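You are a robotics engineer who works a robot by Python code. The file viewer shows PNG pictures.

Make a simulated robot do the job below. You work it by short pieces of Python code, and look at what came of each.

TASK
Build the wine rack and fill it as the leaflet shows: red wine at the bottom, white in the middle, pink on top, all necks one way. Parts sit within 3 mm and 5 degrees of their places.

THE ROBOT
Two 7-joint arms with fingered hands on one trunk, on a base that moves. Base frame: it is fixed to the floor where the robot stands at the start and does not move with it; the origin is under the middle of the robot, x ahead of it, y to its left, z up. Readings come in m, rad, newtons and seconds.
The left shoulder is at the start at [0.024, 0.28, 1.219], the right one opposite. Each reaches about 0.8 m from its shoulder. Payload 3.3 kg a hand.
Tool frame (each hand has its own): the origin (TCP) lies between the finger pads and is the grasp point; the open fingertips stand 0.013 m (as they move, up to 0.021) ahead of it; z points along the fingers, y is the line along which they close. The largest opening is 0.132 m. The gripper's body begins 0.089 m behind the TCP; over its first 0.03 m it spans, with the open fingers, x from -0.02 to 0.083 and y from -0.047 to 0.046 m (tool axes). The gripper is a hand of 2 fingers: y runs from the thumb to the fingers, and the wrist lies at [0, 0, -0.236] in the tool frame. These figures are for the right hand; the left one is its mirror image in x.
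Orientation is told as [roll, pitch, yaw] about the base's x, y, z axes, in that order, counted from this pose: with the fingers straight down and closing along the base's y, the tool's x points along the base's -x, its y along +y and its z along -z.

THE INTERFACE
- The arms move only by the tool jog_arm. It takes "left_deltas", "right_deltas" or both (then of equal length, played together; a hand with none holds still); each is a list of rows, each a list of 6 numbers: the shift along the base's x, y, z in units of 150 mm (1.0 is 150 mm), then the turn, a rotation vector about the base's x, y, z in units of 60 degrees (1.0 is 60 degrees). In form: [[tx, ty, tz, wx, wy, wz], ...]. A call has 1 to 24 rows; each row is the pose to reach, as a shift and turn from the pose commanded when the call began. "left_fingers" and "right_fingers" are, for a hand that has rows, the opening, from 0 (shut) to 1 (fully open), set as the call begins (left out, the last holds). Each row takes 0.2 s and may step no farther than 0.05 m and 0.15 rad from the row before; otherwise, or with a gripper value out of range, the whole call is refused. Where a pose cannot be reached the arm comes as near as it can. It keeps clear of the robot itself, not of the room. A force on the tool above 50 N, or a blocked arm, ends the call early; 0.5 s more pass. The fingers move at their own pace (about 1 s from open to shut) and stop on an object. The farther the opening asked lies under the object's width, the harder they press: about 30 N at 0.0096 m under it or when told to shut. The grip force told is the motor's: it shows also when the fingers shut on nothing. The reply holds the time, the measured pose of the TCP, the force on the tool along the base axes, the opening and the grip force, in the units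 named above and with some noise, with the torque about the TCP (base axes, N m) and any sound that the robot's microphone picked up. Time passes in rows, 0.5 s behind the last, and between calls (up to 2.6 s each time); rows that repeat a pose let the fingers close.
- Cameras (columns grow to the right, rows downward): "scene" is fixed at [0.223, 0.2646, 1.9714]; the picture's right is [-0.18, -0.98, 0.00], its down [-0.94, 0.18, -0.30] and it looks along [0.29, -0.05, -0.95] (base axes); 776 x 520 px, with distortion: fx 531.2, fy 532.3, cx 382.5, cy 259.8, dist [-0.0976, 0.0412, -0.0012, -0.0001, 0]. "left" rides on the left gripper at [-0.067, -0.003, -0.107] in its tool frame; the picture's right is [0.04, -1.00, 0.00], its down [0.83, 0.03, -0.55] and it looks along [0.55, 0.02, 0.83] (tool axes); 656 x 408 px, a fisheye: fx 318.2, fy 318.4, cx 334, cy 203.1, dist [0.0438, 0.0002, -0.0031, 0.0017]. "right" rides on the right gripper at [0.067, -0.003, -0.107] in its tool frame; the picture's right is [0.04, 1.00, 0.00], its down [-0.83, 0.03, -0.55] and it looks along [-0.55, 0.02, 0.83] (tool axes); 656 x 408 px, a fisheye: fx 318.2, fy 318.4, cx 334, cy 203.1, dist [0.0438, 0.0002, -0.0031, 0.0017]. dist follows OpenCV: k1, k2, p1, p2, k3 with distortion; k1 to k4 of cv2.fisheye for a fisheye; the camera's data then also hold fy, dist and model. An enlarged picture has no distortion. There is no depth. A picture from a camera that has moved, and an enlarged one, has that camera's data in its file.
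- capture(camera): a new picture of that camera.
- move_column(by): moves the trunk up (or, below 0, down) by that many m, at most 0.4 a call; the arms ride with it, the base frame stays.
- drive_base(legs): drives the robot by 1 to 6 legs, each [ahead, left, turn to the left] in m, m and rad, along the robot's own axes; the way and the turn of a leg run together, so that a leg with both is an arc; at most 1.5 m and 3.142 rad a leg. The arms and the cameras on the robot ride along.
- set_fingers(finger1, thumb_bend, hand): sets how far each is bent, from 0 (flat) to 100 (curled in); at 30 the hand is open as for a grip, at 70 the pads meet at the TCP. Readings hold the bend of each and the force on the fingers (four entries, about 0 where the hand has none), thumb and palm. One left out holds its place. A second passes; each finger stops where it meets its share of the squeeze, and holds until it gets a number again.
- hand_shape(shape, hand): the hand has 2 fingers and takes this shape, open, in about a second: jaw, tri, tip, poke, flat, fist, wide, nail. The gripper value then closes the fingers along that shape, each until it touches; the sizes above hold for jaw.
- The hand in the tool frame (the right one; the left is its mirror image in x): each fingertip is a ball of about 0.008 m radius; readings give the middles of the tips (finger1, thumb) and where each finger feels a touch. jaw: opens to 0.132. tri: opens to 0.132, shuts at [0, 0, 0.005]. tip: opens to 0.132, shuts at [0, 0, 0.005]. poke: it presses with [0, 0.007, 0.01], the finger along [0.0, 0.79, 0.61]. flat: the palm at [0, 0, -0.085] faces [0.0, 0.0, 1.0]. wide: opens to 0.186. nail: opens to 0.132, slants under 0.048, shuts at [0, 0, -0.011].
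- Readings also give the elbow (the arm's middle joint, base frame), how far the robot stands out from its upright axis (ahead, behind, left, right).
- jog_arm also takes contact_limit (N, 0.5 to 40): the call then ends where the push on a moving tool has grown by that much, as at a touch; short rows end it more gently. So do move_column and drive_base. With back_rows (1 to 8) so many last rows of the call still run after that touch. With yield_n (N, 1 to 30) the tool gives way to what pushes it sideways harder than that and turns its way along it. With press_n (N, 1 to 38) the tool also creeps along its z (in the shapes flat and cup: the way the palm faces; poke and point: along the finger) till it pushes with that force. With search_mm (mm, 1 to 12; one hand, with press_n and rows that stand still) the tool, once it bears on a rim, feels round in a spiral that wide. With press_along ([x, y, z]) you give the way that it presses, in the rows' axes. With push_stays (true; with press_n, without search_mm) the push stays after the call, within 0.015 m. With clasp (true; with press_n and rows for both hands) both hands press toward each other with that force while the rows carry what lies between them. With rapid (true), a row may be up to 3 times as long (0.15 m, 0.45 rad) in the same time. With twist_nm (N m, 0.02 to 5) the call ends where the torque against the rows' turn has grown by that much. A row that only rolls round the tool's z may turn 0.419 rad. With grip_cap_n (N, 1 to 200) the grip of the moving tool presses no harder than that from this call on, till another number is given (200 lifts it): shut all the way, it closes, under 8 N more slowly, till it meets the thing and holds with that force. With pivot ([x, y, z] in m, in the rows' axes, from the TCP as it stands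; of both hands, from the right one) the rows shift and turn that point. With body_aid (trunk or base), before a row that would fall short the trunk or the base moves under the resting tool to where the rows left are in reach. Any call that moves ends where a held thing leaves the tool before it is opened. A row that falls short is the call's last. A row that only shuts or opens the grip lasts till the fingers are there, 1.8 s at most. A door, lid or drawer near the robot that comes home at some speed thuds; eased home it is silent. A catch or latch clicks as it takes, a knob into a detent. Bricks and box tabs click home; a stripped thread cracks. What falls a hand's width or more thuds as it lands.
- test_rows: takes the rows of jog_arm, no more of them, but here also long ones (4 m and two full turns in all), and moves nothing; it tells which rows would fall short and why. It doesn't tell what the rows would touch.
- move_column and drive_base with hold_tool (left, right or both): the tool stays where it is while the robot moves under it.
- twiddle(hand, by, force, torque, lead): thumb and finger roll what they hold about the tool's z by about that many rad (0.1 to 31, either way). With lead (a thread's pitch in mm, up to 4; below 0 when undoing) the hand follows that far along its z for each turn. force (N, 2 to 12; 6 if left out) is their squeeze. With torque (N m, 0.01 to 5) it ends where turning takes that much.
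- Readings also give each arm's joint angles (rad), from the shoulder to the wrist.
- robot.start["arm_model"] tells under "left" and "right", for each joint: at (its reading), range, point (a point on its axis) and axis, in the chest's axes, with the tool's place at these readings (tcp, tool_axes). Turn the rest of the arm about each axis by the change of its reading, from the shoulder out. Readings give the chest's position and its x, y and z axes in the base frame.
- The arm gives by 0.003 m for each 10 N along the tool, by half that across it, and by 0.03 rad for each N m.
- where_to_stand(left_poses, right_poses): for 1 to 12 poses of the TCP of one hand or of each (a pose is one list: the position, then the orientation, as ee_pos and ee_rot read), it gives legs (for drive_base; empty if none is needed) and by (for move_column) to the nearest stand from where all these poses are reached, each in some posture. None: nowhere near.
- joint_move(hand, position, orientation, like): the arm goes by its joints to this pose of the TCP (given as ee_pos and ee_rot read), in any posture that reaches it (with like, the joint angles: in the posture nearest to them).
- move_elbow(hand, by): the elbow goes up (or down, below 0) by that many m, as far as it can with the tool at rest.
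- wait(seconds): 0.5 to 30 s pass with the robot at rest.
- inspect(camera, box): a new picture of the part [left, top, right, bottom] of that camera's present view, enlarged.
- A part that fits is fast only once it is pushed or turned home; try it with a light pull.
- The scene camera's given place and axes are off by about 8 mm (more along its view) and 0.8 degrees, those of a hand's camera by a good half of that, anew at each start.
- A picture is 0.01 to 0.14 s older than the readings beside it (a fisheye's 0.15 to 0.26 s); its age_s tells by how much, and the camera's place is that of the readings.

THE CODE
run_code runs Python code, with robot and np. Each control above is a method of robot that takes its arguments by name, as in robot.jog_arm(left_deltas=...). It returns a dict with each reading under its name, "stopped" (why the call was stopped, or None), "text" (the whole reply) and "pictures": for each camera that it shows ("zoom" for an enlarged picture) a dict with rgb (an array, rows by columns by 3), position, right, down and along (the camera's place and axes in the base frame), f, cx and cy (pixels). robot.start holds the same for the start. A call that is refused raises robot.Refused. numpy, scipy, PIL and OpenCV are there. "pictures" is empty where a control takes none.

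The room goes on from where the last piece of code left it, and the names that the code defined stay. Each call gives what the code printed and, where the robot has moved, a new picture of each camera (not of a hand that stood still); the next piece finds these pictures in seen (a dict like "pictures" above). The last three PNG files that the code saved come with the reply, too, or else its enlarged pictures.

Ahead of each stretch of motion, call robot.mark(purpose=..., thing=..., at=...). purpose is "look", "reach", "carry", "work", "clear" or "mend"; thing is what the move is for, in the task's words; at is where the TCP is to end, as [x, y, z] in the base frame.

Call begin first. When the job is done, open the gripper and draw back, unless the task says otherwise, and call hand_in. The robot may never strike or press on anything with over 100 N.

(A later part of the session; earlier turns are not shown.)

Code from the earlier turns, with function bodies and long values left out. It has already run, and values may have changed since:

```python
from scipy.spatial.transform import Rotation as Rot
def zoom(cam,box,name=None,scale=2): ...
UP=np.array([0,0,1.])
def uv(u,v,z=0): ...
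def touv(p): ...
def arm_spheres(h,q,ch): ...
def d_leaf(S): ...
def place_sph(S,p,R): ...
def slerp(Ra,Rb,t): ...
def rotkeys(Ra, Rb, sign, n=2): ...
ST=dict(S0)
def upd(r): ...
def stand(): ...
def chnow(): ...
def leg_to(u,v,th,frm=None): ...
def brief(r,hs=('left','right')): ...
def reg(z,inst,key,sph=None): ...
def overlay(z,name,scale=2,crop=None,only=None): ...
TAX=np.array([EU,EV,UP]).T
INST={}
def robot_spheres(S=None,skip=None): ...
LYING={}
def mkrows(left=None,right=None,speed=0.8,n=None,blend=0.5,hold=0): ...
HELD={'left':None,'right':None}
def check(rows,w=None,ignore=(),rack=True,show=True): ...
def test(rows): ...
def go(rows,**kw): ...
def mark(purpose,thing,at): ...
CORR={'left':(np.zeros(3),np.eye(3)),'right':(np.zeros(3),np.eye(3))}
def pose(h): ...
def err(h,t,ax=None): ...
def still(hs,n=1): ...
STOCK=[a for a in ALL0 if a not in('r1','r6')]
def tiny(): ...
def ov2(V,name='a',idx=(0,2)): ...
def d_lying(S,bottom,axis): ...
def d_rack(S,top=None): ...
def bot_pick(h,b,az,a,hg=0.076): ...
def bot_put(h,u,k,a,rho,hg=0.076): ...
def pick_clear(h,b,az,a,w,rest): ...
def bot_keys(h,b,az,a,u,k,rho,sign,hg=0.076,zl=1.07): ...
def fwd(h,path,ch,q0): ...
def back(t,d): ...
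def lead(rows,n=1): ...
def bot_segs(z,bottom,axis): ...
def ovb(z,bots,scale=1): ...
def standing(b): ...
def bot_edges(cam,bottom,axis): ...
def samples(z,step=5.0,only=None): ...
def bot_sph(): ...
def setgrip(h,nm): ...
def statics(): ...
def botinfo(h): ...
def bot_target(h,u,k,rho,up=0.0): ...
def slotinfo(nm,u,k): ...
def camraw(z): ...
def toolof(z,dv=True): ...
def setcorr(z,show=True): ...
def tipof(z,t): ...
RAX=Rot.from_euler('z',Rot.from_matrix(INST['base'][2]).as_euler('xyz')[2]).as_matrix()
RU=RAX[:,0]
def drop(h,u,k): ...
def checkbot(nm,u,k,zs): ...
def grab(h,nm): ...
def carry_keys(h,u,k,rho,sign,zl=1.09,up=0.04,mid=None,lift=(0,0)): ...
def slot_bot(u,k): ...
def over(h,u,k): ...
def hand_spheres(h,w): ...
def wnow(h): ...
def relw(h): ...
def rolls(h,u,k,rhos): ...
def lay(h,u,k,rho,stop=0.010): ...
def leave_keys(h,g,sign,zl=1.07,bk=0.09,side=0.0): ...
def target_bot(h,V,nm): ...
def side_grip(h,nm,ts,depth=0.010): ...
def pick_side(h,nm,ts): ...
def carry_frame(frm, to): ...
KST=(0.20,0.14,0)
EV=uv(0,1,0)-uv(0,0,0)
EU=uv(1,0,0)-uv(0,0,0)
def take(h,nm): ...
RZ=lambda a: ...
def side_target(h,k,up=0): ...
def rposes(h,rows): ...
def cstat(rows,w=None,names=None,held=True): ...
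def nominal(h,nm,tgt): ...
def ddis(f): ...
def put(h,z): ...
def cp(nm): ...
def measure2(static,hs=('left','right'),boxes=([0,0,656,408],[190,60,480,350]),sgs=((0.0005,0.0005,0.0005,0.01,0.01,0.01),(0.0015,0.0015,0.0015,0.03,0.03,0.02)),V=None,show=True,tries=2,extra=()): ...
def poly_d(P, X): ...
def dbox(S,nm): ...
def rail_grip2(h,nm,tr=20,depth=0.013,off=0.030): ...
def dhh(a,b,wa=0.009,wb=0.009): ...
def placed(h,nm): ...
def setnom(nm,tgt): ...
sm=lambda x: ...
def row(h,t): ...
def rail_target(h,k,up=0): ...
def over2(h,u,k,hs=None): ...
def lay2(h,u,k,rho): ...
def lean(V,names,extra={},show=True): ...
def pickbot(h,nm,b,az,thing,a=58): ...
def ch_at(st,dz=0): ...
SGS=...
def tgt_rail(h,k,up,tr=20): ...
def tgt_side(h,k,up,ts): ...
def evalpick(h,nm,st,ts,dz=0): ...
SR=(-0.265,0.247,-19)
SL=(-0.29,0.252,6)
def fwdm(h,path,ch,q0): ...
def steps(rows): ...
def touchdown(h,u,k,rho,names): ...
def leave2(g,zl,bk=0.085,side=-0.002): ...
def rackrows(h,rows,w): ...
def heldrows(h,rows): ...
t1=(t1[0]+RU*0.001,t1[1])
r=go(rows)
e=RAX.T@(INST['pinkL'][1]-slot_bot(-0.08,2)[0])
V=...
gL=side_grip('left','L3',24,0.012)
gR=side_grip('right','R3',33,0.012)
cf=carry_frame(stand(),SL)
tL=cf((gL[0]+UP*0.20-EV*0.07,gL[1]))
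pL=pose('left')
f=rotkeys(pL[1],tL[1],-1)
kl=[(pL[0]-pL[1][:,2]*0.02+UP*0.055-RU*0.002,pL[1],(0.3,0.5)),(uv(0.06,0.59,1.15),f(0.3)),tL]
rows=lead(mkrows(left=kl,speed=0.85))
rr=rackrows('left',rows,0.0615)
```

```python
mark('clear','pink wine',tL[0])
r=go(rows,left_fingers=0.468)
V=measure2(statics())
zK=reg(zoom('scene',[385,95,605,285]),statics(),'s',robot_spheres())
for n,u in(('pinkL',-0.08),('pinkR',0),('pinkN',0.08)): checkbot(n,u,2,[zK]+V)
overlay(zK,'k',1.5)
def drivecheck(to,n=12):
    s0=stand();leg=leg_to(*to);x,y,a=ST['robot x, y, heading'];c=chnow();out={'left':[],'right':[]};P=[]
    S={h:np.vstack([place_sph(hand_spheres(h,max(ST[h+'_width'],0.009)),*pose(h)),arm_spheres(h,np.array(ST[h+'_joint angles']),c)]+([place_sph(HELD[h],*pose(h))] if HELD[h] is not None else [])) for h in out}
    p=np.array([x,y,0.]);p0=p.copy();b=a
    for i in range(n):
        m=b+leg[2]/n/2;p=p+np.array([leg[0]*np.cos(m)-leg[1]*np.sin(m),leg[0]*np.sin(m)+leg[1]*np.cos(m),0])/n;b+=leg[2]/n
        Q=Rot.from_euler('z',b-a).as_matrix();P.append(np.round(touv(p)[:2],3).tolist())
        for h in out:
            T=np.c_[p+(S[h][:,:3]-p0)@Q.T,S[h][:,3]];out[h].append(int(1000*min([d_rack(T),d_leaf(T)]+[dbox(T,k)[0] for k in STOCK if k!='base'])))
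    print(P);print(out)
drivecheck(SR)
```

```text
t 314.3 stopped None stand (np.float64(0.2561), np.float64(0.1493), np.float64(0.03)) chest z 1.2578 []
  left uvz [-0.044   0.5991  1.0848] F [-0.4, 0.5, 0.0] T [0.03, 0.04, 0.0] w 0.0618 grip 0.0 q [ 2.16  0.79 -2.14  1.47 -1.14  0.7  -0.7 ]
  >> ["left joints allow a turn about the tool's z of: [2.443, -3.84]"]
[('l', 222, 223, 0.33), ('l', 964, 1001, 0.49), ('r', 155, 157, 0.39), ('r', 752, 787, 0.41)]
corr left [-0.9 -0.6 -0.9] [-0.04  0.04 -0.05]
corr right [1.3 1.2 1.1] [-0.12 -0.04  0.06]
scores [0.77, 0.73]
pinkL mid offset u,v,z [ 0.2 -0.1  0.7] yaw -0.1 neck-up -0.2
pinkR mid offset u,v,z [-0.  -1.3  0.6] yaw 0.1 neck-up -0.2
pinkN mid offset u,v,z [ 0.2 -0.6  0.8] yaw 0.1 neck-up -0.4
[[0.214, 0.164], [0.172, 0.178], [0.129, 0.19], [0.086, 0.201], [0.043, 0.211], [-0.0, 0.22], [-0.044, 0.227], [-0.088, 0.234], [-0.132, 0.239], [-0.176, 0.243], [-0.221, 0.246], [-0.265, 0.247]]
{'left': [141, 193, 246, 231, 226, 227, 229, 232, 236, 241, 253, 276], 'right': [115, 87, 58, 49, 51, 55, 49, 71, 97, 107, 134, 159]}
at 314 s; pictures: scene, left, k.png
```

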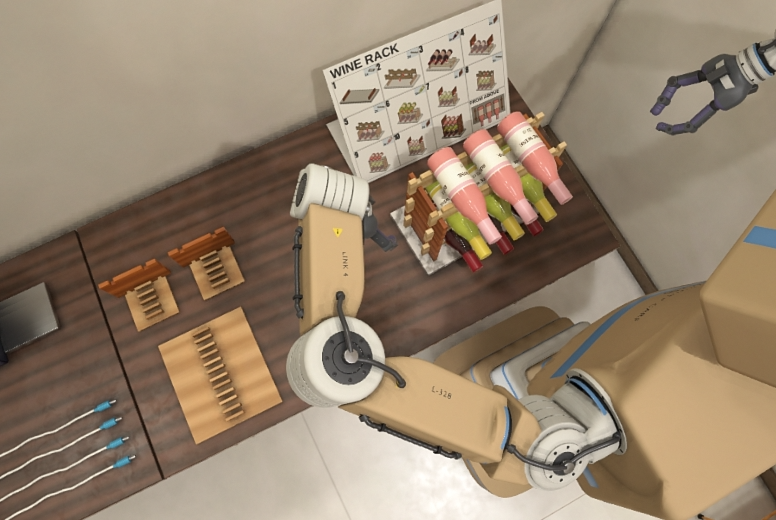

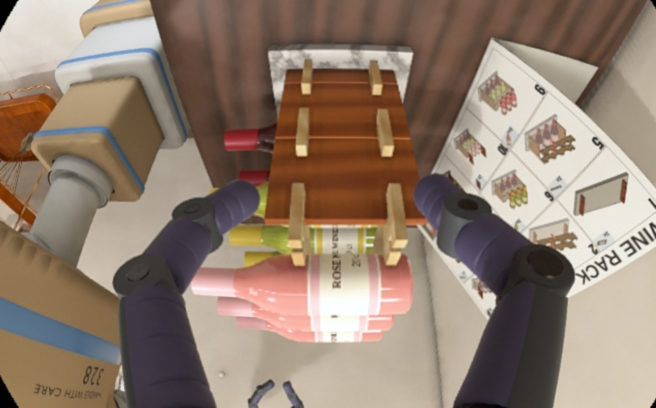

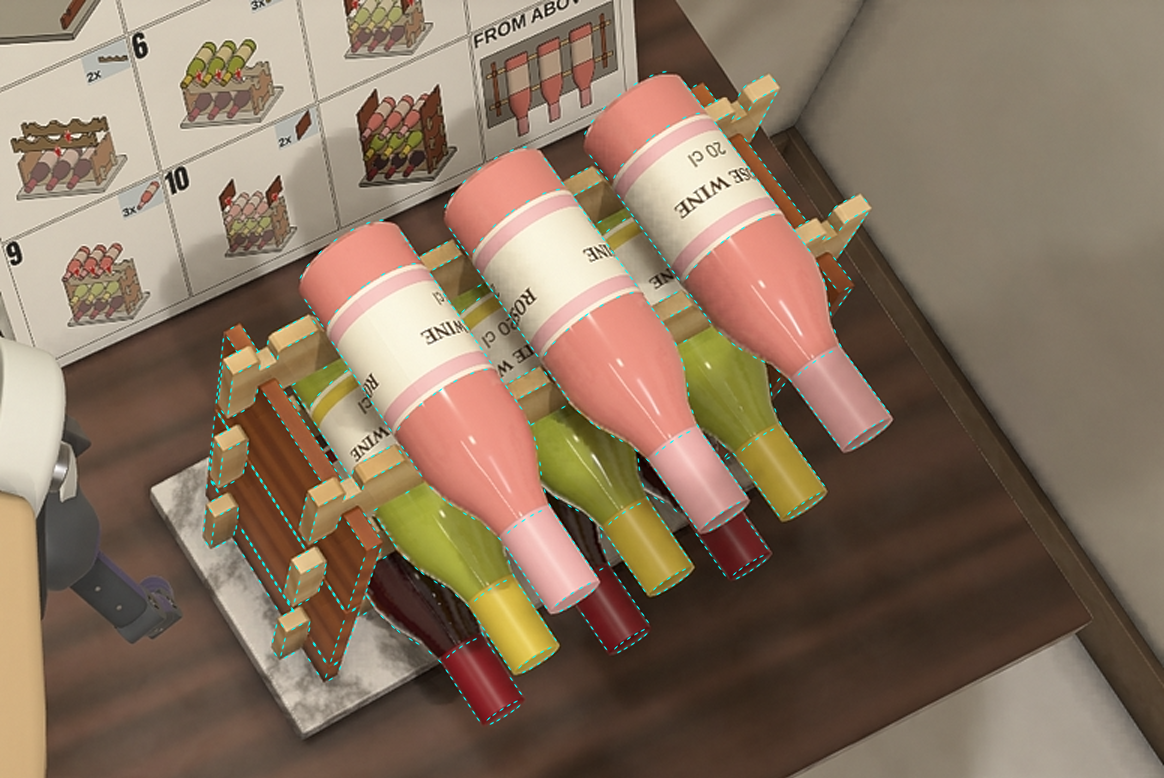

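```python
mark('reach','side boards',gR[0])
r=upd(robot.drive_base(legs=[leg_to(*SR)]));brief(r)
hR=(gR[0]+UP*0.036,gR[1])
kr=[(uv(-0.36,0.785,1.02),gR[1]),hR]
rows=mkrows(right=kr,speed=0.8)
check(rows);cstat(rows,names=['R3','L3']);test(rows)
test(mkrows(right=kr+[gR],speed=0.8))
```

```text
t 317.5 stopped None stand (np.float64(-0.2637), np.float64(0.2498), np.float64(-19.22)) chest z 1.2582 []
  left uvz [-0.6973  0.571   1.0832] F [0.3, -0.1, 0.3] T [0.04, -0.01, 0.0] w 0.0618 grip 0.0 q [ 2.17  0.79 -2.13  1.47 -1.14  0.7  -0.7 ]
  right uvz [-0.1665  0.6834  1.1484] F [-0.4, 1.0, -0.3] T [0.0, -0.01, 0.02] w 0.0174 grip 0.0 q [ 2.31  1.04 -1.9   2.04 -1.05  0.55 -0.02]
right 12 rows {'leaf': (0.237, 11), 'rack': (0.161, 0), 'other': (0.378, 8), 'marg': (0.434, 11)} qend [ 1.57  0.16 -2.06  0.88 -0.58  0.49 -0.22]
right hand [288 269 241 210 181 154 130 103  71  44  27  19] 
   held []
test: every row is in reach
right fingertips at the last pose, as now bent (base frame): [[0.645, 0.588, 0.915], [0.675, 0.597, 0.916]]
test: every row is in reach
right fingertips at the last pose, as now bent (base frame): [[0.645, 0.588, 0.879], [0.675, 0.597, 0.88]]
at 318 s; pictures: scene, right, left
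```

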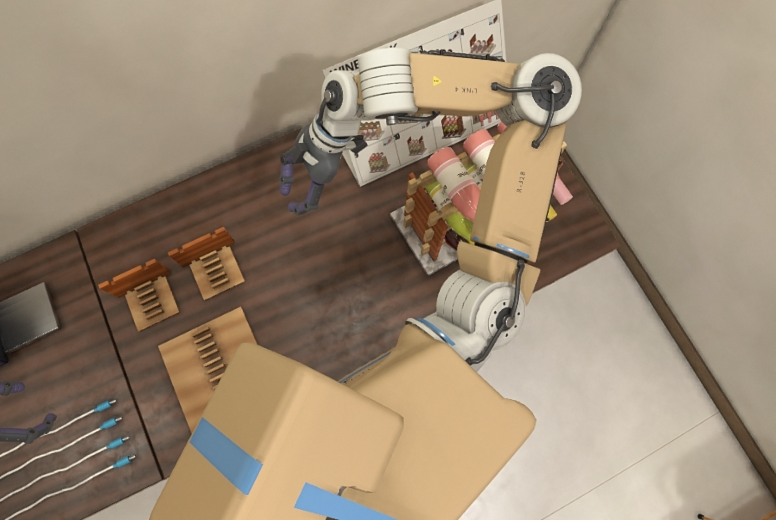

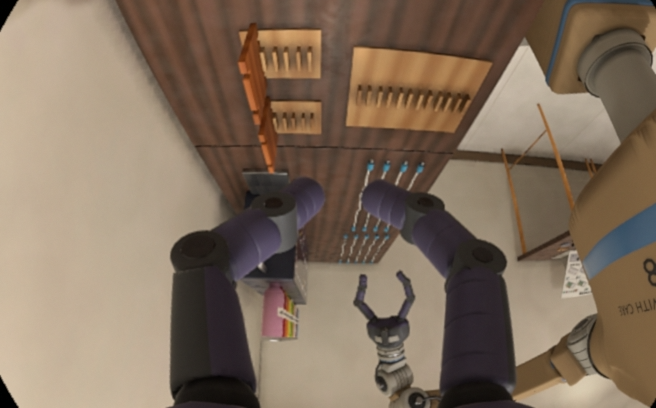

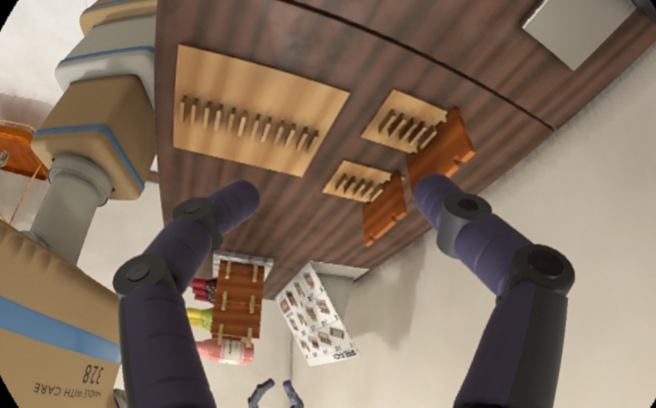

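```python
mark('reach','side boards',gR[0])
r=go(rows)
V=measure2(statics())
keep,res=lean(V,[],{'R3':[0.001,0.002,0.0005,0.04,0.005,0.01]})
setcorr(V[2])
gR=side_grip('right','R3',33,0.012);print(touv(INST['R3'][1]))
err('right',gR);print(ST['right_fingertips'])
ov2(V,'a',idx=(2,3))
```

```text
t 321.0 stopped None stand (np.float64(-0.2633), np.float64(0.2497), np.float64(-19.22)) chest z 1.2571 []
  right uvz [-0.3803  0.8027  0.9212] F [0.8, -0.8, 0.3] T [-0.03, -0.02, 0.0] w 0.0174 grip 0.0 q [ 1.57  0.18 -2.03  0.92 -0.61  0.46 -0.24]
  >> ["right joints allow a turn about the tool's z of: [4.363, -3.142]"]
[('l', 68, 68, 0.4), ('l', 431, 448, 0.35), ('r', 66, 66, 0.36), ('r', 124, 124, 0.17)]
corr left [-2.1 -3.3  1.3] [ 0.08 -0.05  0.13]
corr right [ 1.2 -2.4 -1.5] [-0.17 -0.07  0.03]
scores [0.79, 0.81]
[('l', 68, 68, 0.41), ('l', 429, 447, 0.34), ('r', 64, 64, 0.36), ('r', 121, 121, 0.16)]
R3 [-574.3  209.4   47.6] rot deg [ 0.12  0.07 -3.06]
corr right [ 1.3 -2.3 -1.3] [-0.16 -0.08  0.08]
[-0.38    0.8011  0.8928]
err right [-2.7 -1.8 34.1] [-0.06 -0.08  0.08]
[[-0.0001, 0.0158, 0.0051], [-0.0003, -0.0159, 0.004]]
at 321 s; pictures: scene, right, a.png
```

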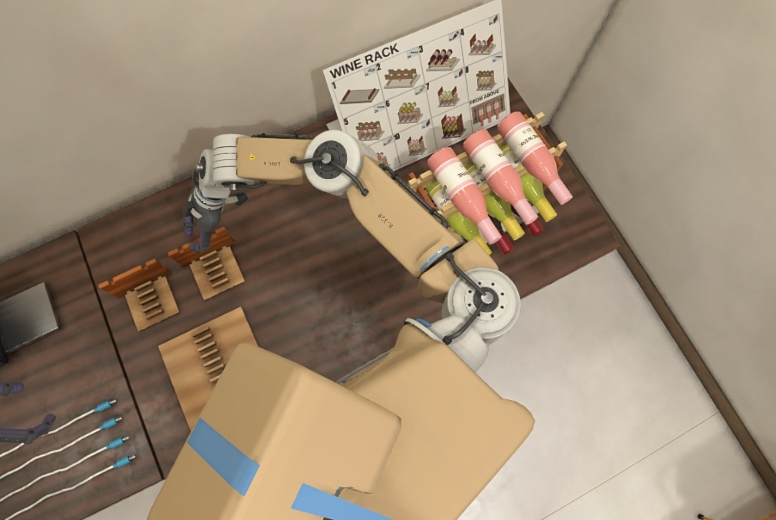

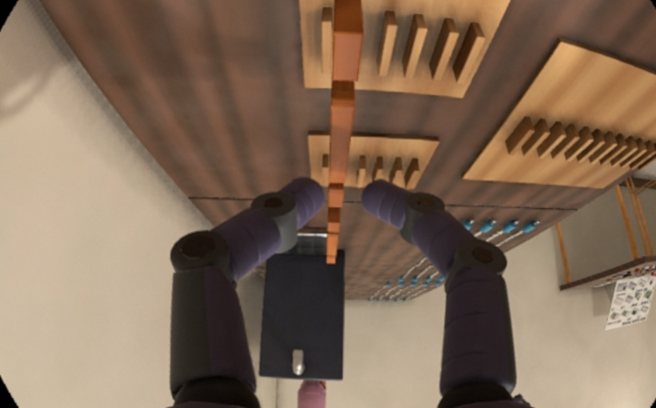

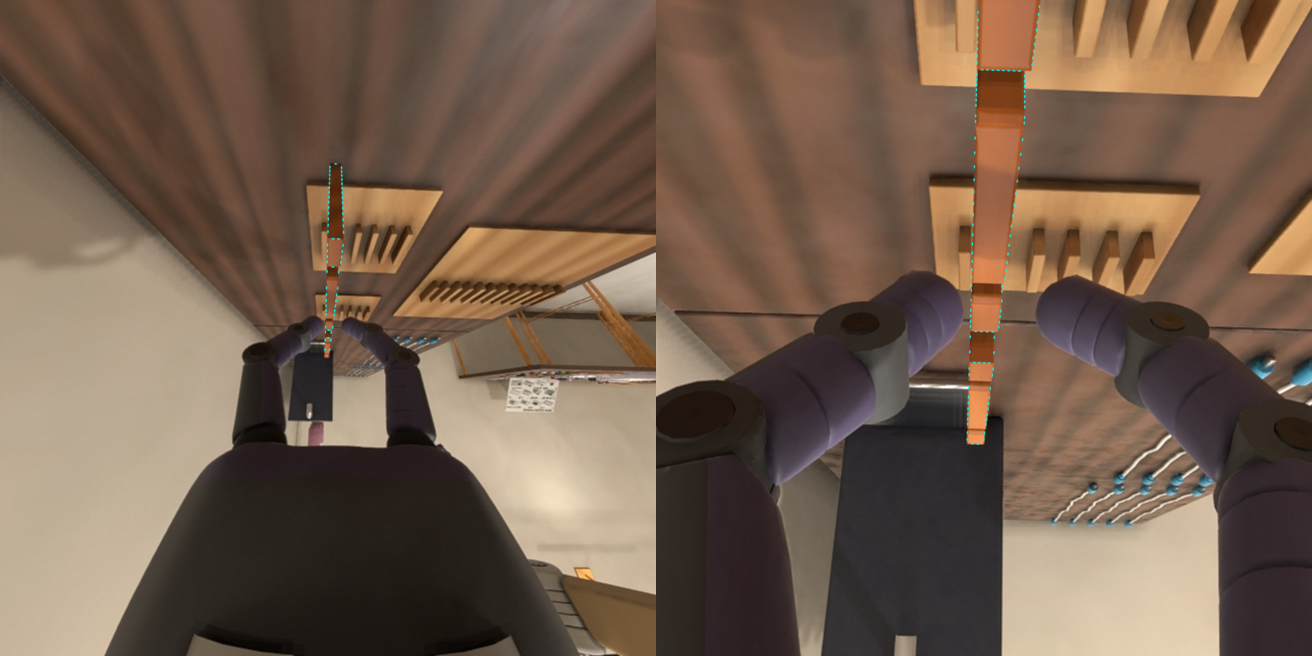

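```python
rows=mkrows(right=[(gR[0]+UP*0.02,gR[1]),gR],speed=0.5,n=4)
mark('reach','side boards',gR[0])
r=go(rows,contact_limit=5)
err('right',gR);print(ST['right_finger forces'])
if r['stopped'] is None and max(ST['right_finger forces'])<2:
    r=go(still(('right',),1),right_fingers=0);print(ST['right_fingertips'])
    take('right','R3')
    keepC=dict(CORR)
    V=measure2(statics(),hs=('right',),sgs=SGS);ov2(V,'a',idx=(0,1))
    cf=carry_frame(stand(),KST)
    cR=cf(side_target('right',2,0.097));print(touv(cR[0]))
    pR=pose('right')
    kr=[(pR[0]+UP*0.05,pR[1]),(pR[0]+UP*0.13-EV*0.008+EU*0.012,slerp(pR[1],cR[1],0.12)),cR]
    rows=mkrows(right=kr,speed=0.7)
    check(rows);cstat(rows,names=['L3']);test(rows)
```

```text
t 322.9 stopped None stand (np.float64(-0.2633), np.float64(0.2497), np.float64(-19.22)) chest z 1.2571 []
  right uvz [-0.3765  0.7975  0.8844] F [-0.8, -0.4, -0.6] T [-0.03, -0.03, 0.01] w 0.0174 grip 0.1 q [ 1.49  0.15 -2.05  0.83 -0.56  0.47 -0.27]
  >> ["right joints allow a turn about the tool's z of: [4.014, -3.142]"]
err right [ 1.  -3.6 -0.3] [-0.06 -0.08  0.03]
[0.0, 0.0, 0.0, 0.0, 0.0, 0.0]
t 324.4 stopped None stand (np.float64(-0.2633), np.float64(0.2497), np.float64(-19.22)) chest z 1.2571 []
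  right uvz [-0.3767  0.798   0.8844] F [-1.3, 0.2, -0.7] T [0.0, 0.03, 0.0] w 0.0082 grip 29.2 q [ 1.49  0.15 -2.05  0.82 -0.56  0.48 -0.27]
  >> ["right joints allow a turn about the tool's z of: [4.014, -3.142]"]
[[0.0004, 0.0088, 0.0035], [0.0008, -0.0101, 0.0024]]
[('r', 102, 102, 0.5), ('r', 238, 241, 0.29)]
corr right [-2.7 -0.4 -1.7] [-0.15 -0.09  0.03]
scores [0.97, [0.11, 0.77, 0.78, 0.82, 0.82]]
R3 [-576.   208.1   48.4] rot deg [ 1.27  0.16 -3.87]
[-0.2926  0.759   1.2026]
right 16 rows {'leaf': (0.233, 0), 'rack': (0.154, 0), 'heldrack': (0.324, 12), 'other': (0.342, 3), 'marg': (0.113, 14)} qend [ 2.3   0.3  -1.77  1.67 -1.35  0.14  1.32]
right hand [ 84  86  98 121 147 171 193 214 234 254 274 294 315 330 340 345] 
   held [ 28  28  30  36  60  84 108 131 154 176 199 222 245 262 274 280]
test: every row is in reach
right fingertips at the last pose, as now bent (base frame): [[0.645, 0.5, 1.201], [0.656, 0.485, 1.201]]
at 324 s; pictures: scene, right, a.png
```

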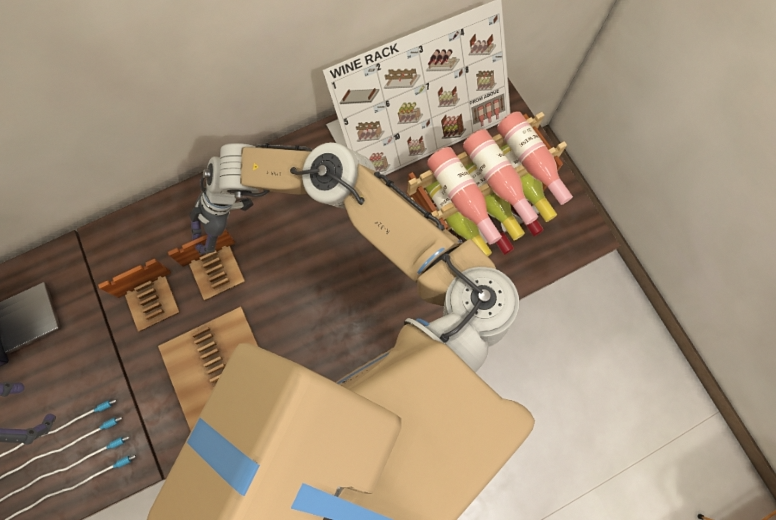

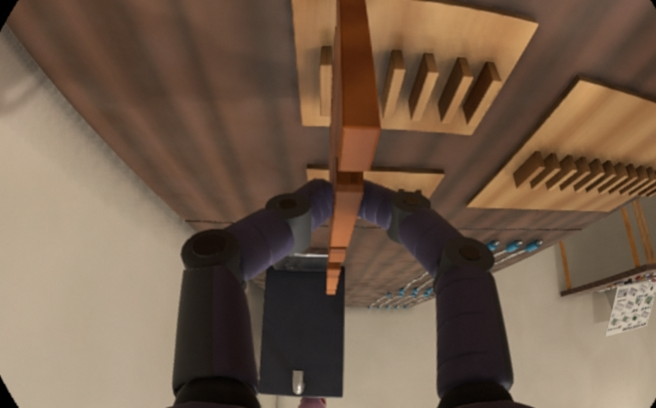

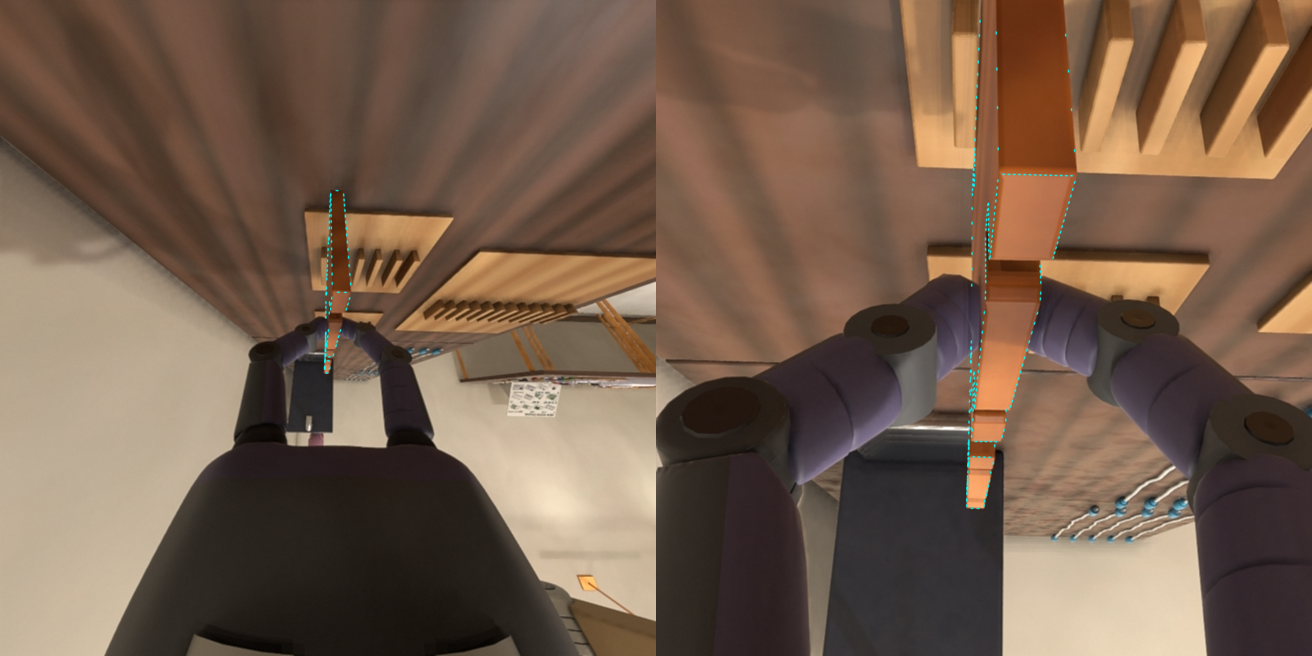

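```python
mark('carry','side boards',side_target('right',2)[0])
r=go(rows)
V=measure2(statics(),hs=('right',),sgs=SGS)
CORR['right']=(TAX@np.array([0.0005,-0.001,-0.0005]),np.eye(3))
drivecheck(SL,8)
if r['stopped'] is None and abs(INST['R3'][2][2,2])>0.99 and 0.003<ST['right_width']<0.011:
    mark('reach','side boards',gL[0])
    r=upd(robot.drive_base(legs=[leg_to(*SL)]));brief(r)
    hL=(gL[0]+UP*0.036,gL[1])
    kl=[(uv(-0.545,0.79,1.0),gL[1]),hL]
    rows=mkrows(left=kl,speed=0.7)
    check(rows);cstat(rows,names=['L3'],w={'left':0.018});test(rows);test(mkrows(left=kl+[gL],speed=0.8))
tiny()
```

```text
t 328.1 stopped None stand (np.float64(-0.2633), np.float64(0.2497), np.float64(-19.22)) chest z 1.2574 []
  right uvz [-0.2942  0.759   1.2028] F [0.7, -0.9, -0.2] T [0.04, 0.01, 0.0] w 0.0084 grip 30.3 q [ 2.38  0.3  -1.88  1.71 -1.24  0.18  1.37]
  >> ["right joints allow a turn about the tool's z of: [1.571, -4.538]"]
[('r', 111, 112, 0.25), ('r', 177, 177, 0.15)]
corr right [-1.9  0.4 -1.6] [ 0.11 -0.06  0.04]
scores [0.82, [0.46, 0.89, 0.89, 0.87, 0.89]]
R3 [-490.9  164.   367. ] rot deg [  1.44   0.37 -71.59]
[[-0.267, 0.249], [-0.27, 0.249], [-0.273, 0.249], [-0.277, 0.249], [-0.28, 0.25], [-0.283, 0.25], [-0.287, 0.251], [-0.29, 0.252]]
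{'left': [259, 239, 222, 207, 196, 189, 184, 181], 'right': [222, 224, 228, 233, 219, 199, 180, 162]}
t 329.7 stopped None stand (np.float64(-0.2909), np.float64(0.2475), np.float64(5.7)) chest z 1.2593 []
  left uvz [-0.55    0.7232  1.0844] F [0.4, 0.1, -0.2] T [-0.02, -0.02, -0.01] w 0.0618 grip 0.1 q [ 2.17  0.79 -2.14  1.47 -1.14  0.7  -0.7 ]
  right uvz [-0.0975  0.7239  1.2026] F [-0.5, -0.1, 0.0] T [0.03, -0.02, 0.02] w 0.0084 grip 30.2 q [ 2.38  0.3  -1.88  1.72 -1.25  0.18  1.37]
left 8 rows {'leaf': (0.538, 7), 'rack': (0.58, 7), 'other': (0.41, 0), 'marg': (0.322, 7)} qend [ 1.65  0.49 -2.24  0.81 -0.82  0.82 -0.87]
left hand [176 155 128 102  75  46  28  19] 
   held []
test: every row is in reach
left fingertips at the last pose, as now bent (base frame): [[0.584, 0.729, 0.916], [0.66, 0.752, 0.916]]
test: every row is in reach
left fingertips at the last pose, as now bent (base frame): [[0.584, 0.729, 0.88], [0.66, 0.752, 0.88]]
at 330 s; pictures: scene, right, left, tiny.png
```

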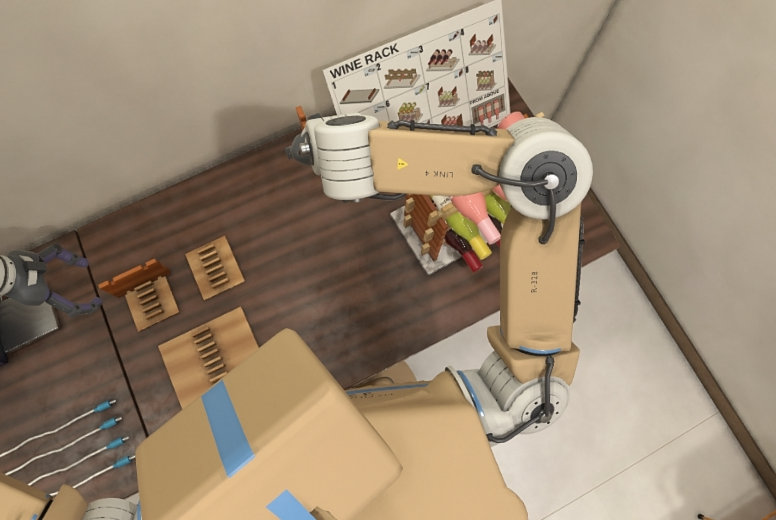

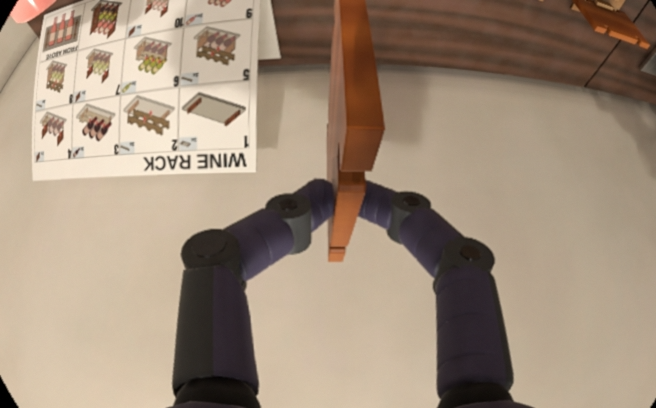

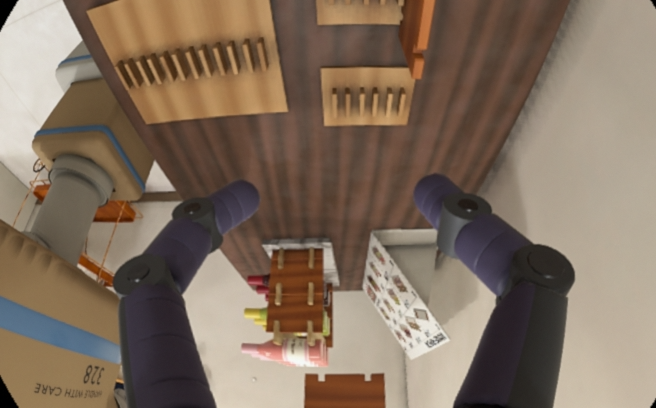

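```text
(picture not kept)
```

```python
mark('reach','side boards',gL[0])
r=go(rows,left_fingers=0.14)
V=measure2(statics(),hs=('left',))
keep,res=lean(V,[],{'L3':[0.001,0.002,0.0005,0.04,0.005,0.01]})
setcorr(V[0])
gL=side_grip('left','L3',24,0.012);print(touv(INST['L3'][1]))
err('left',gL);print(ST['left_fingertips'])
ov2(V,'a',idx=(0,1))
```

```text
t 332.5 stopped None stand (np.float64(-0.2909), np.float64(0.2475), np.float64(5.7)) chest z 1.2593 []
  left uvz [-0.5404  0.802   0.9225] F [0.3, 0.4, -0.1] T [-0.02, -0.01, -0.02] w 0.0188 grip 0.0 q [ 1.67  0.49 -2.23  0.85 -0.82  0.8  -0.85]
  >> ["left joints allow a turn about the tool's z of: [2.443, -4.363]"]
[('l', 187, 187, 0.38), ('l', 366, 366, 0.35)]
corr left [-1.8 -1.4 -2. ] [ 0.01 -0.04 -0.18]
scores [0.76]
R3 [-296.5  117.4  366.5] rot deg [  1.35   0.29 -96.78]
[('l', 186, 186, 0.37), ('l', 364, 364, 0.34)]
L3 [-734.1  218.    47.9] rot deg [ 0.   -0.19 -3.12]
corr left [-1.3 -1.6 -1.7] [ 0.02 -0.02 -0.17]
[-0.54    0.8007  0.8932]
err left [ 2.3  3.  34.1] [-0.03 -0.02 -0.07]
[[0.0005, 0.0166, 0.0055], [0.0001, -0.0178, 0.0049]]
at 332 s; pictures: scene, left, a.png
```

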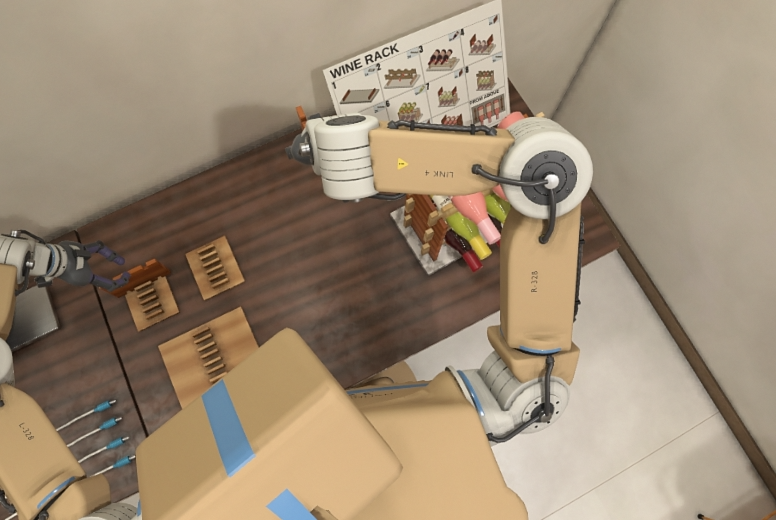

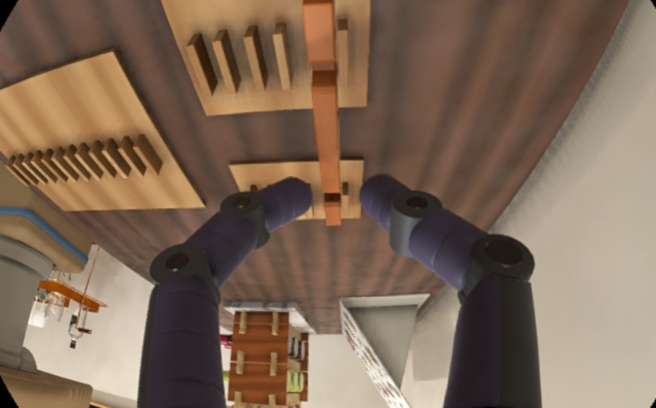

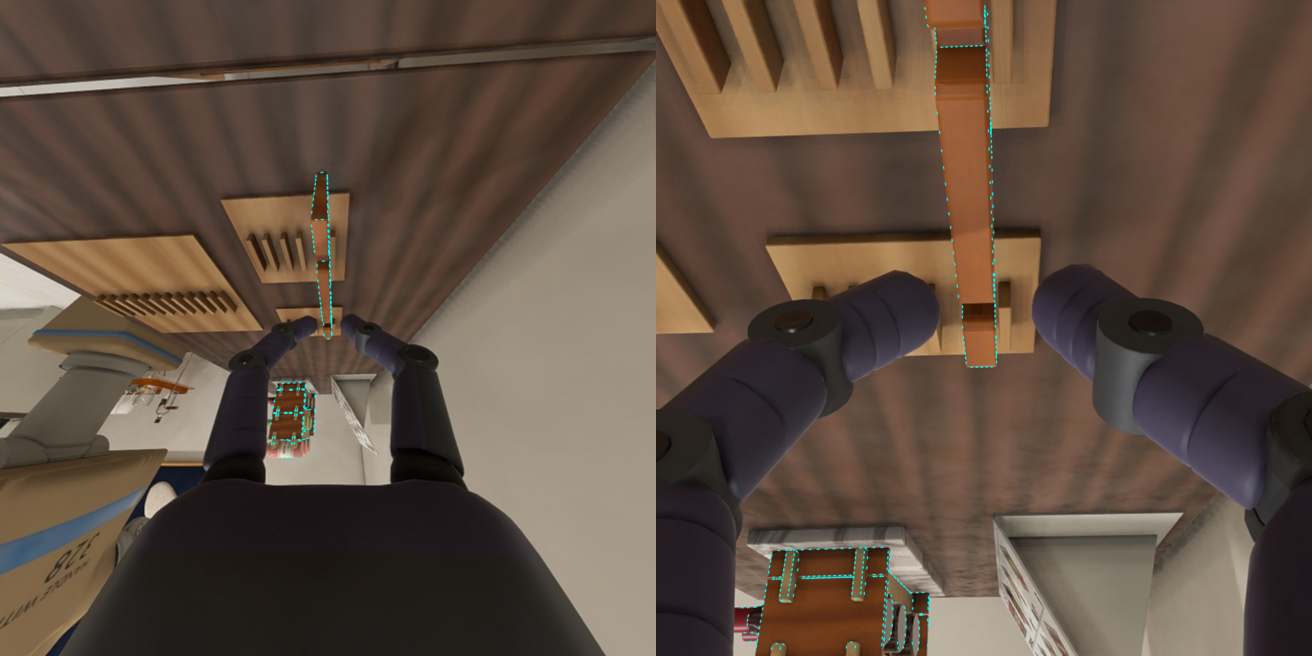

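```python
tL=(gL[0]+EV*0.0005,gL[1])
rows=mkrows(left=[(tL[0]+UP*0.02,tL[1]),tL],speed=0.5,n=4)
mark('reach','side boards',tL[0])
r=go(rows,contact_limit=5)
err('left',tL);print(ST['left_finger forces'])
if r['stopped'] is None and max(ST['left_finger forces'])<2:
    r=go(still(('left',),1),left_fingers=0);print(ST['left_fingertips'])
    take('left','L3')
    V=measure2(statics(),hs=('left',),sgs=SGS);ov2(V,'a',idx=(0,1))
    cf=carry_frame(stand(),KST)
    cL=cf(side_target('left',2,0.097));print(touv(cL[0]))
    pL=pose('left')
    kl=[(pL[0]+UP*0.05,pL[1]),(pL[0]+UP*0.13-EV*0.008+EU*0.012,slerp(pL[1],cL[1],0.12)),cL]
    rows=mkrows(left=kl,speed=0.7)
    check(rows);test(rows)
```

```text
t 334.3 stopped None stand (np.float64(-0.2909), np.float64(0.2475), np.float64(5.7)) chest z 1.2593 []
  left uvz [-0.5415  0.8008  0.8845] F [0.4, 0.4, 0.0] T [0.0, 0.05, -0.02] w 0.0188 grip 0.0 q [ 1.58  0.47 -2.24  0.78 -0.76  0.79 -0.86]
  >> ["left joints allow a turn about the tool's z of: [2.443, -4.189]"]
err left [ 0.4 -0.5 -0.9] [-0.14 -0.02 -0.11]
[0.0, 0.0, 0.0, 0.1, 0.0, 0.0]
t 335.6 stopped None stand (np.float64(-0.2909), np.float64(0.2475), np.float64(5.7)) chest z 1.2593 []
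  left uvz [-0.5419  0.8     0.8842] F [-0.8, 0.0, 0.3] T [0.04, 0.01, -0.01] w 0.0065 grip 30.3 q [ 1.58  0.47 -2.24  0.78 -0.76  0.79 -0.86]
  >> ["left joints allow a turn about the tool's z of: [2.443, -4.189]"]
[[0.0004, 0.0101, 0.0041], [0.0006, -0.008, 0.0028]]
[('l', 193, 193, 0.44), ('l', 351, 356, 0.28)]
corr left [-1.   0.1 -0.1] [-0.1  -0.13 -0.13]
scores [0.75, [0.21, 0.8, 0.81, 0.8, 0.8]]
L3 [-734.8  217.5   49.1] rot deg [ 0.93 -0.18 -2.34]
R3 [-296.6  117.4  366.5] rot deg [  1.35   0.29 -96.78]
[-0.3741  0.7337  1.2037]
left 19 rows {'leaf': (0.406, 18), 'rack': (0.419, 18), 'heldrack': (0.425, 18), 'other': (0.163, 18), 'marg': (0.082, 16)} qend [ 2.37  0.18 -1.87  1.52 -1.36  0.37  1.37]
test: every row is in reach
left fingertips at the last pose, as now bent (base frame): [[0.604, 0.554, 1.2], [0.599, 0.572, 1.201]]
at 336 s; pictures: scene, left, a.png
```

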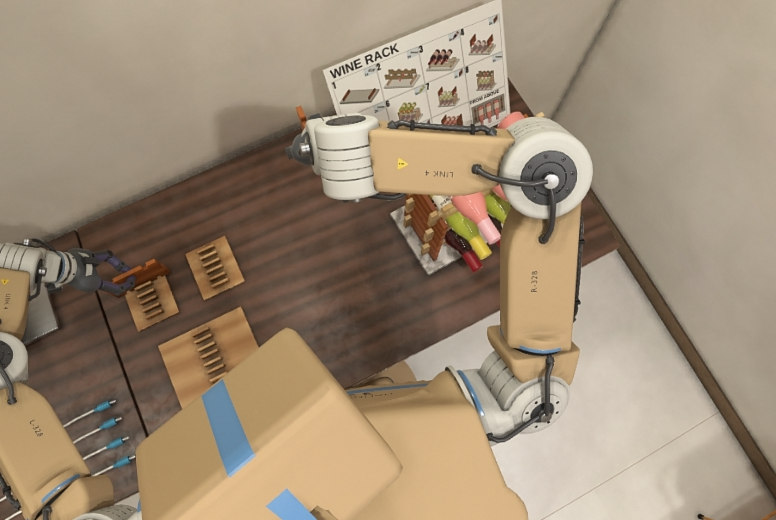

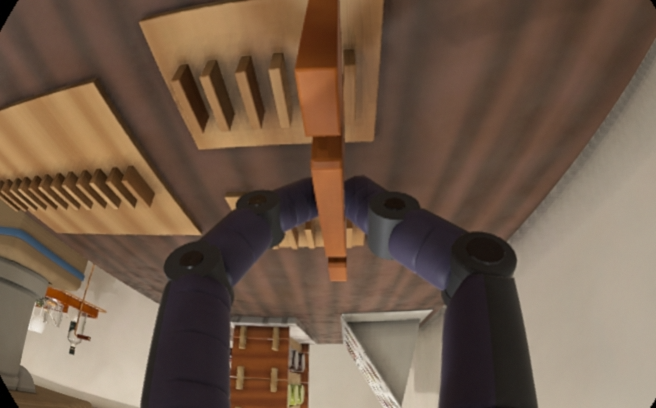

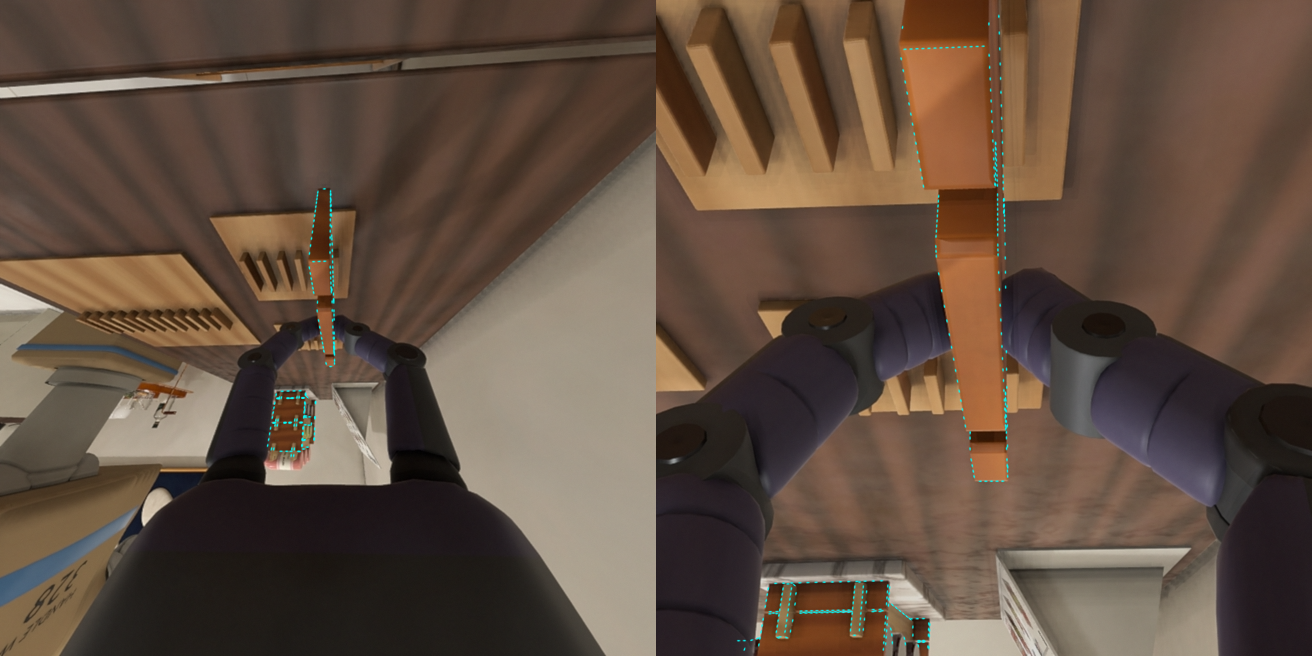

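```python
mark('carry','side boards',side_target('left',2)[0])
r=go(rows)
keepC=dict(CORR)
V=measure2(statics(),sgs=SGS)
print([round(float(INST[a][1][2]),4) for a in('L3','R3')],[round(float(pose(h)[0][2]),4) for h in('left','right')])
for h in CORR:
    if np.linalg.norm(CORR[h][0])>0.004: CORR[h]=keepC[h]
def drivecheck(to,n=12):
    s0=stand();leg=leg_to(*to);x,y,a=ST['robot x, y, heading'];c=chnow();out={'left':[],'right':[]};P=[]
    S={h:np.vstack([place_sph(hand_spheres(h,max(ST[h+'_width'],0.009)),*pose(h)),arm_spheres(h,np.array(ST[h+'_joint angles']),c)]+([place_sph(HELD[h],*pose(h))] if HELD[h] is not None else [])) for h in out}
    p=np.array([x,y,0.]);p0=p.copy();b=a
    for i in range(n):
        m=b+leg[2]/n/2;p=p+np.array([leg[0]*np.cos(m)-leg[1]*np.sin(m),leg[0]*np.sin(m)+leg[1]*np.cos(m),0])/n;b+=leg[2]/n
        Q=Rot.from_euler('z',b-a).as_matrix();P.append(np.round(touv(p)[:2],3).tolist())
        for h in out:
            T=np.c_[p+(S[h][:,:3]-p0)@Q.T,S[h][:,3]];out[h].append(int(1000*min([d_rack(T),d_leaf(T)])))
    print(P);print(out);return min(min(v) for v in out.values())
m=drivecheck(KST,24)
if r['stopped'] is None and m>28 and all(abs(INST[a][2][2,2])>0.99 for a in('L3','R3')):
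    r=upd(robot.drive_base(legs=[leg_to(*KST)]));brief(r)
    V=measure2(statics(),sgs=SGS);V=measure2(statics(),sgs=SGS)
    hL=side_target('left',2,0.042);hR=side_target('right',2,0.042)
    rows=mkrows(left=[hL],right=[hR],speed=0.45)
    check(rows);cstat(rows)
ov2(V,'a')
```

```text
t 340.0 stopped None stand (np.float64(-0.2909), np.float64(0.2475), np.float64(5.7)) chest z 1.2583 []
  left uvz [-0.3718  0.7341  1.2048] F [-0.2, 0.4, -0.9] T [0.01, 0.05, 0.0] w 0.0064 grip 29.5 q [ 2.47  0.14 -2.01  1.54 -1.22  0.48  1.43]
  >> ["left joints allow a turn about the tool's z of: [4.712, -1.571]"]
[('l', 325, 332, 0.27), ('l', 193, 193, 0.21), ('r', 361, 364, 0.33), ('r', 175, 177, 0.2)]
corr left [-1.5 -2.6  0.3] [ 0.16  0.14 -0.05]
corr right [-0.8 -1.9 -0.5] [0.15 0.18 0.15]
scores [0.82, [0.43, 0.85, 0.85, 0.85, 0.85], 0.81, [0.88, 0.88, 0.88, 0.88, 0.88]]
L3 [-568.6  139.4  368.5] rot deg [ 1.84  0.12 84.66]
R3 [-295.1  118.1  367.9] rot deg [  1.04   0.46 -96.43]
[1.2138, 1.2132] [1.2052, 1.204]
[[-0.271, 0.242], [-0.25, 0.237], [-0.23, 0.231], [-0.21, 0.226], [-0.19, 0.221], [-0.169, 0.216], [-0.149, 0.211], [-0.129, 0.206], [-0.108, 0.201], [-0.088, 0.197], [-0.067, 0.192], [-0.047, 0.188], [-0.026, 0.183], [-0.006, 0.179], [0.015, 0.175], [0.035, 0.17], [0.056, 0.166], [0.076, 0.162], [0.097, 0.158], [0.117, 0.155], [0.138, 0.151], [0.159, 0.147], [0.179, 0.144], [0.2, 0.14]]
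{'left': [393, 379, 366, 351, 333, 315, 297, 280, 262, 244, 227, 210, 193, 176, 159, 143, 128, 114, 101, 89, 81, 75, 69, 57], 'right': [143, 128, 113, 100, 88, 79, 74, 67, 55, 45, 39, 37, 39, 46, 41, 38, 38, 44, 43, 38, 38, 42, 50, 61]}
t 343.2 stopped None stand (np.float64(0.2062), np.float64(0.1384), np.float64(0.43)) chest z 1.2571 []
  left uvz [0.0713 0.6106 1.2058] F [0.5, 0.4, -0.3] T [0.0, 0.0, -0.01] w 0.0064 grip 29.6 q [ 2.47  0.14 -2.01  1.55 -1.22  0.47  1.43]
  right uvz [0.3471 0.6304 1.2029] F [-0.9, 0.6, -0.4] T [0.01, 0.02, -0.02] w 0.0083 grip 29.7 q [ 2.38  0.3  -1.88  1.71 -1.25  0.18  1.37]
[('l', 681, 699, 0.38), ('l', 326, 327, 0.39), ('r', 672, 696, 0.48), ('r', 235, 237, 0.27)]
corr left [ 2.2 -1.1 -1. ] [ 0.19  0.   -0.07]
corr right [2.7 0.4 0.5] [0.03 0.13 0.11]
scores [0.74, [0.8, 0.8, 0.8, 0.81, 0.81], 0.69, [0.84, 0.84, 0.84, 0.84, 0.84]]
L3 [-128.6   -3.7  367.7] rot deg [ 1.76  0.25 90.42]
R3 [145.5   1.5 367.9] rot deg [  1.07   0.36 -90.84]
[('l', 678, 699, 0.38), ('l', 326, 327, 0.39), ('r', 675, 697, 0.49), ('r', 234, 237, 0.28)]
corr left [ 2.2 -1.1 -1. ] [ 0.19 -0.   -0.07]
corr right [2.6 0.5 0.5] [0.01 0.12 0.1 ]
scores [0.74, [0.81, 0.8, 0.8, 0.8, 0.8], 0.7, [0.84, 0.84, 0.84, 0.84, 0.84]]
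L3 [-128.6   -3.7  367.6] rot deg [ 1.76  0.26 90.41]
R3 [145.5   1.6 367.9] rot deg [  1.07   0.34 -90.84]
left 4 rows {'leaf': (0.236, 3), 'rack': (0.063, 3), 'heldrack': (0.018, 3), 'other': (0.164, 0), 'marg': (0.276, 0)} qend [ 2.36  0.22 -2.04  1.7  -1.11  0.31  1.52]
right 4 rows {'leaf': (0.223, 3), 'rack': (0.061, 3), 'heldrack': (0.018, 3), 'other': (0.164, 0), 'marg': (0.253, 0)} qend [ 2.29  0.29 -1.95  1.8  -1.14  0.06  1.45]
left hand [132 116  99  90] 
   held [61 44 26 18]
right hand [132 115  98  89] 
   held [61 43 26 18]
at 343 s; pictures: scene, right, left, a.png
```

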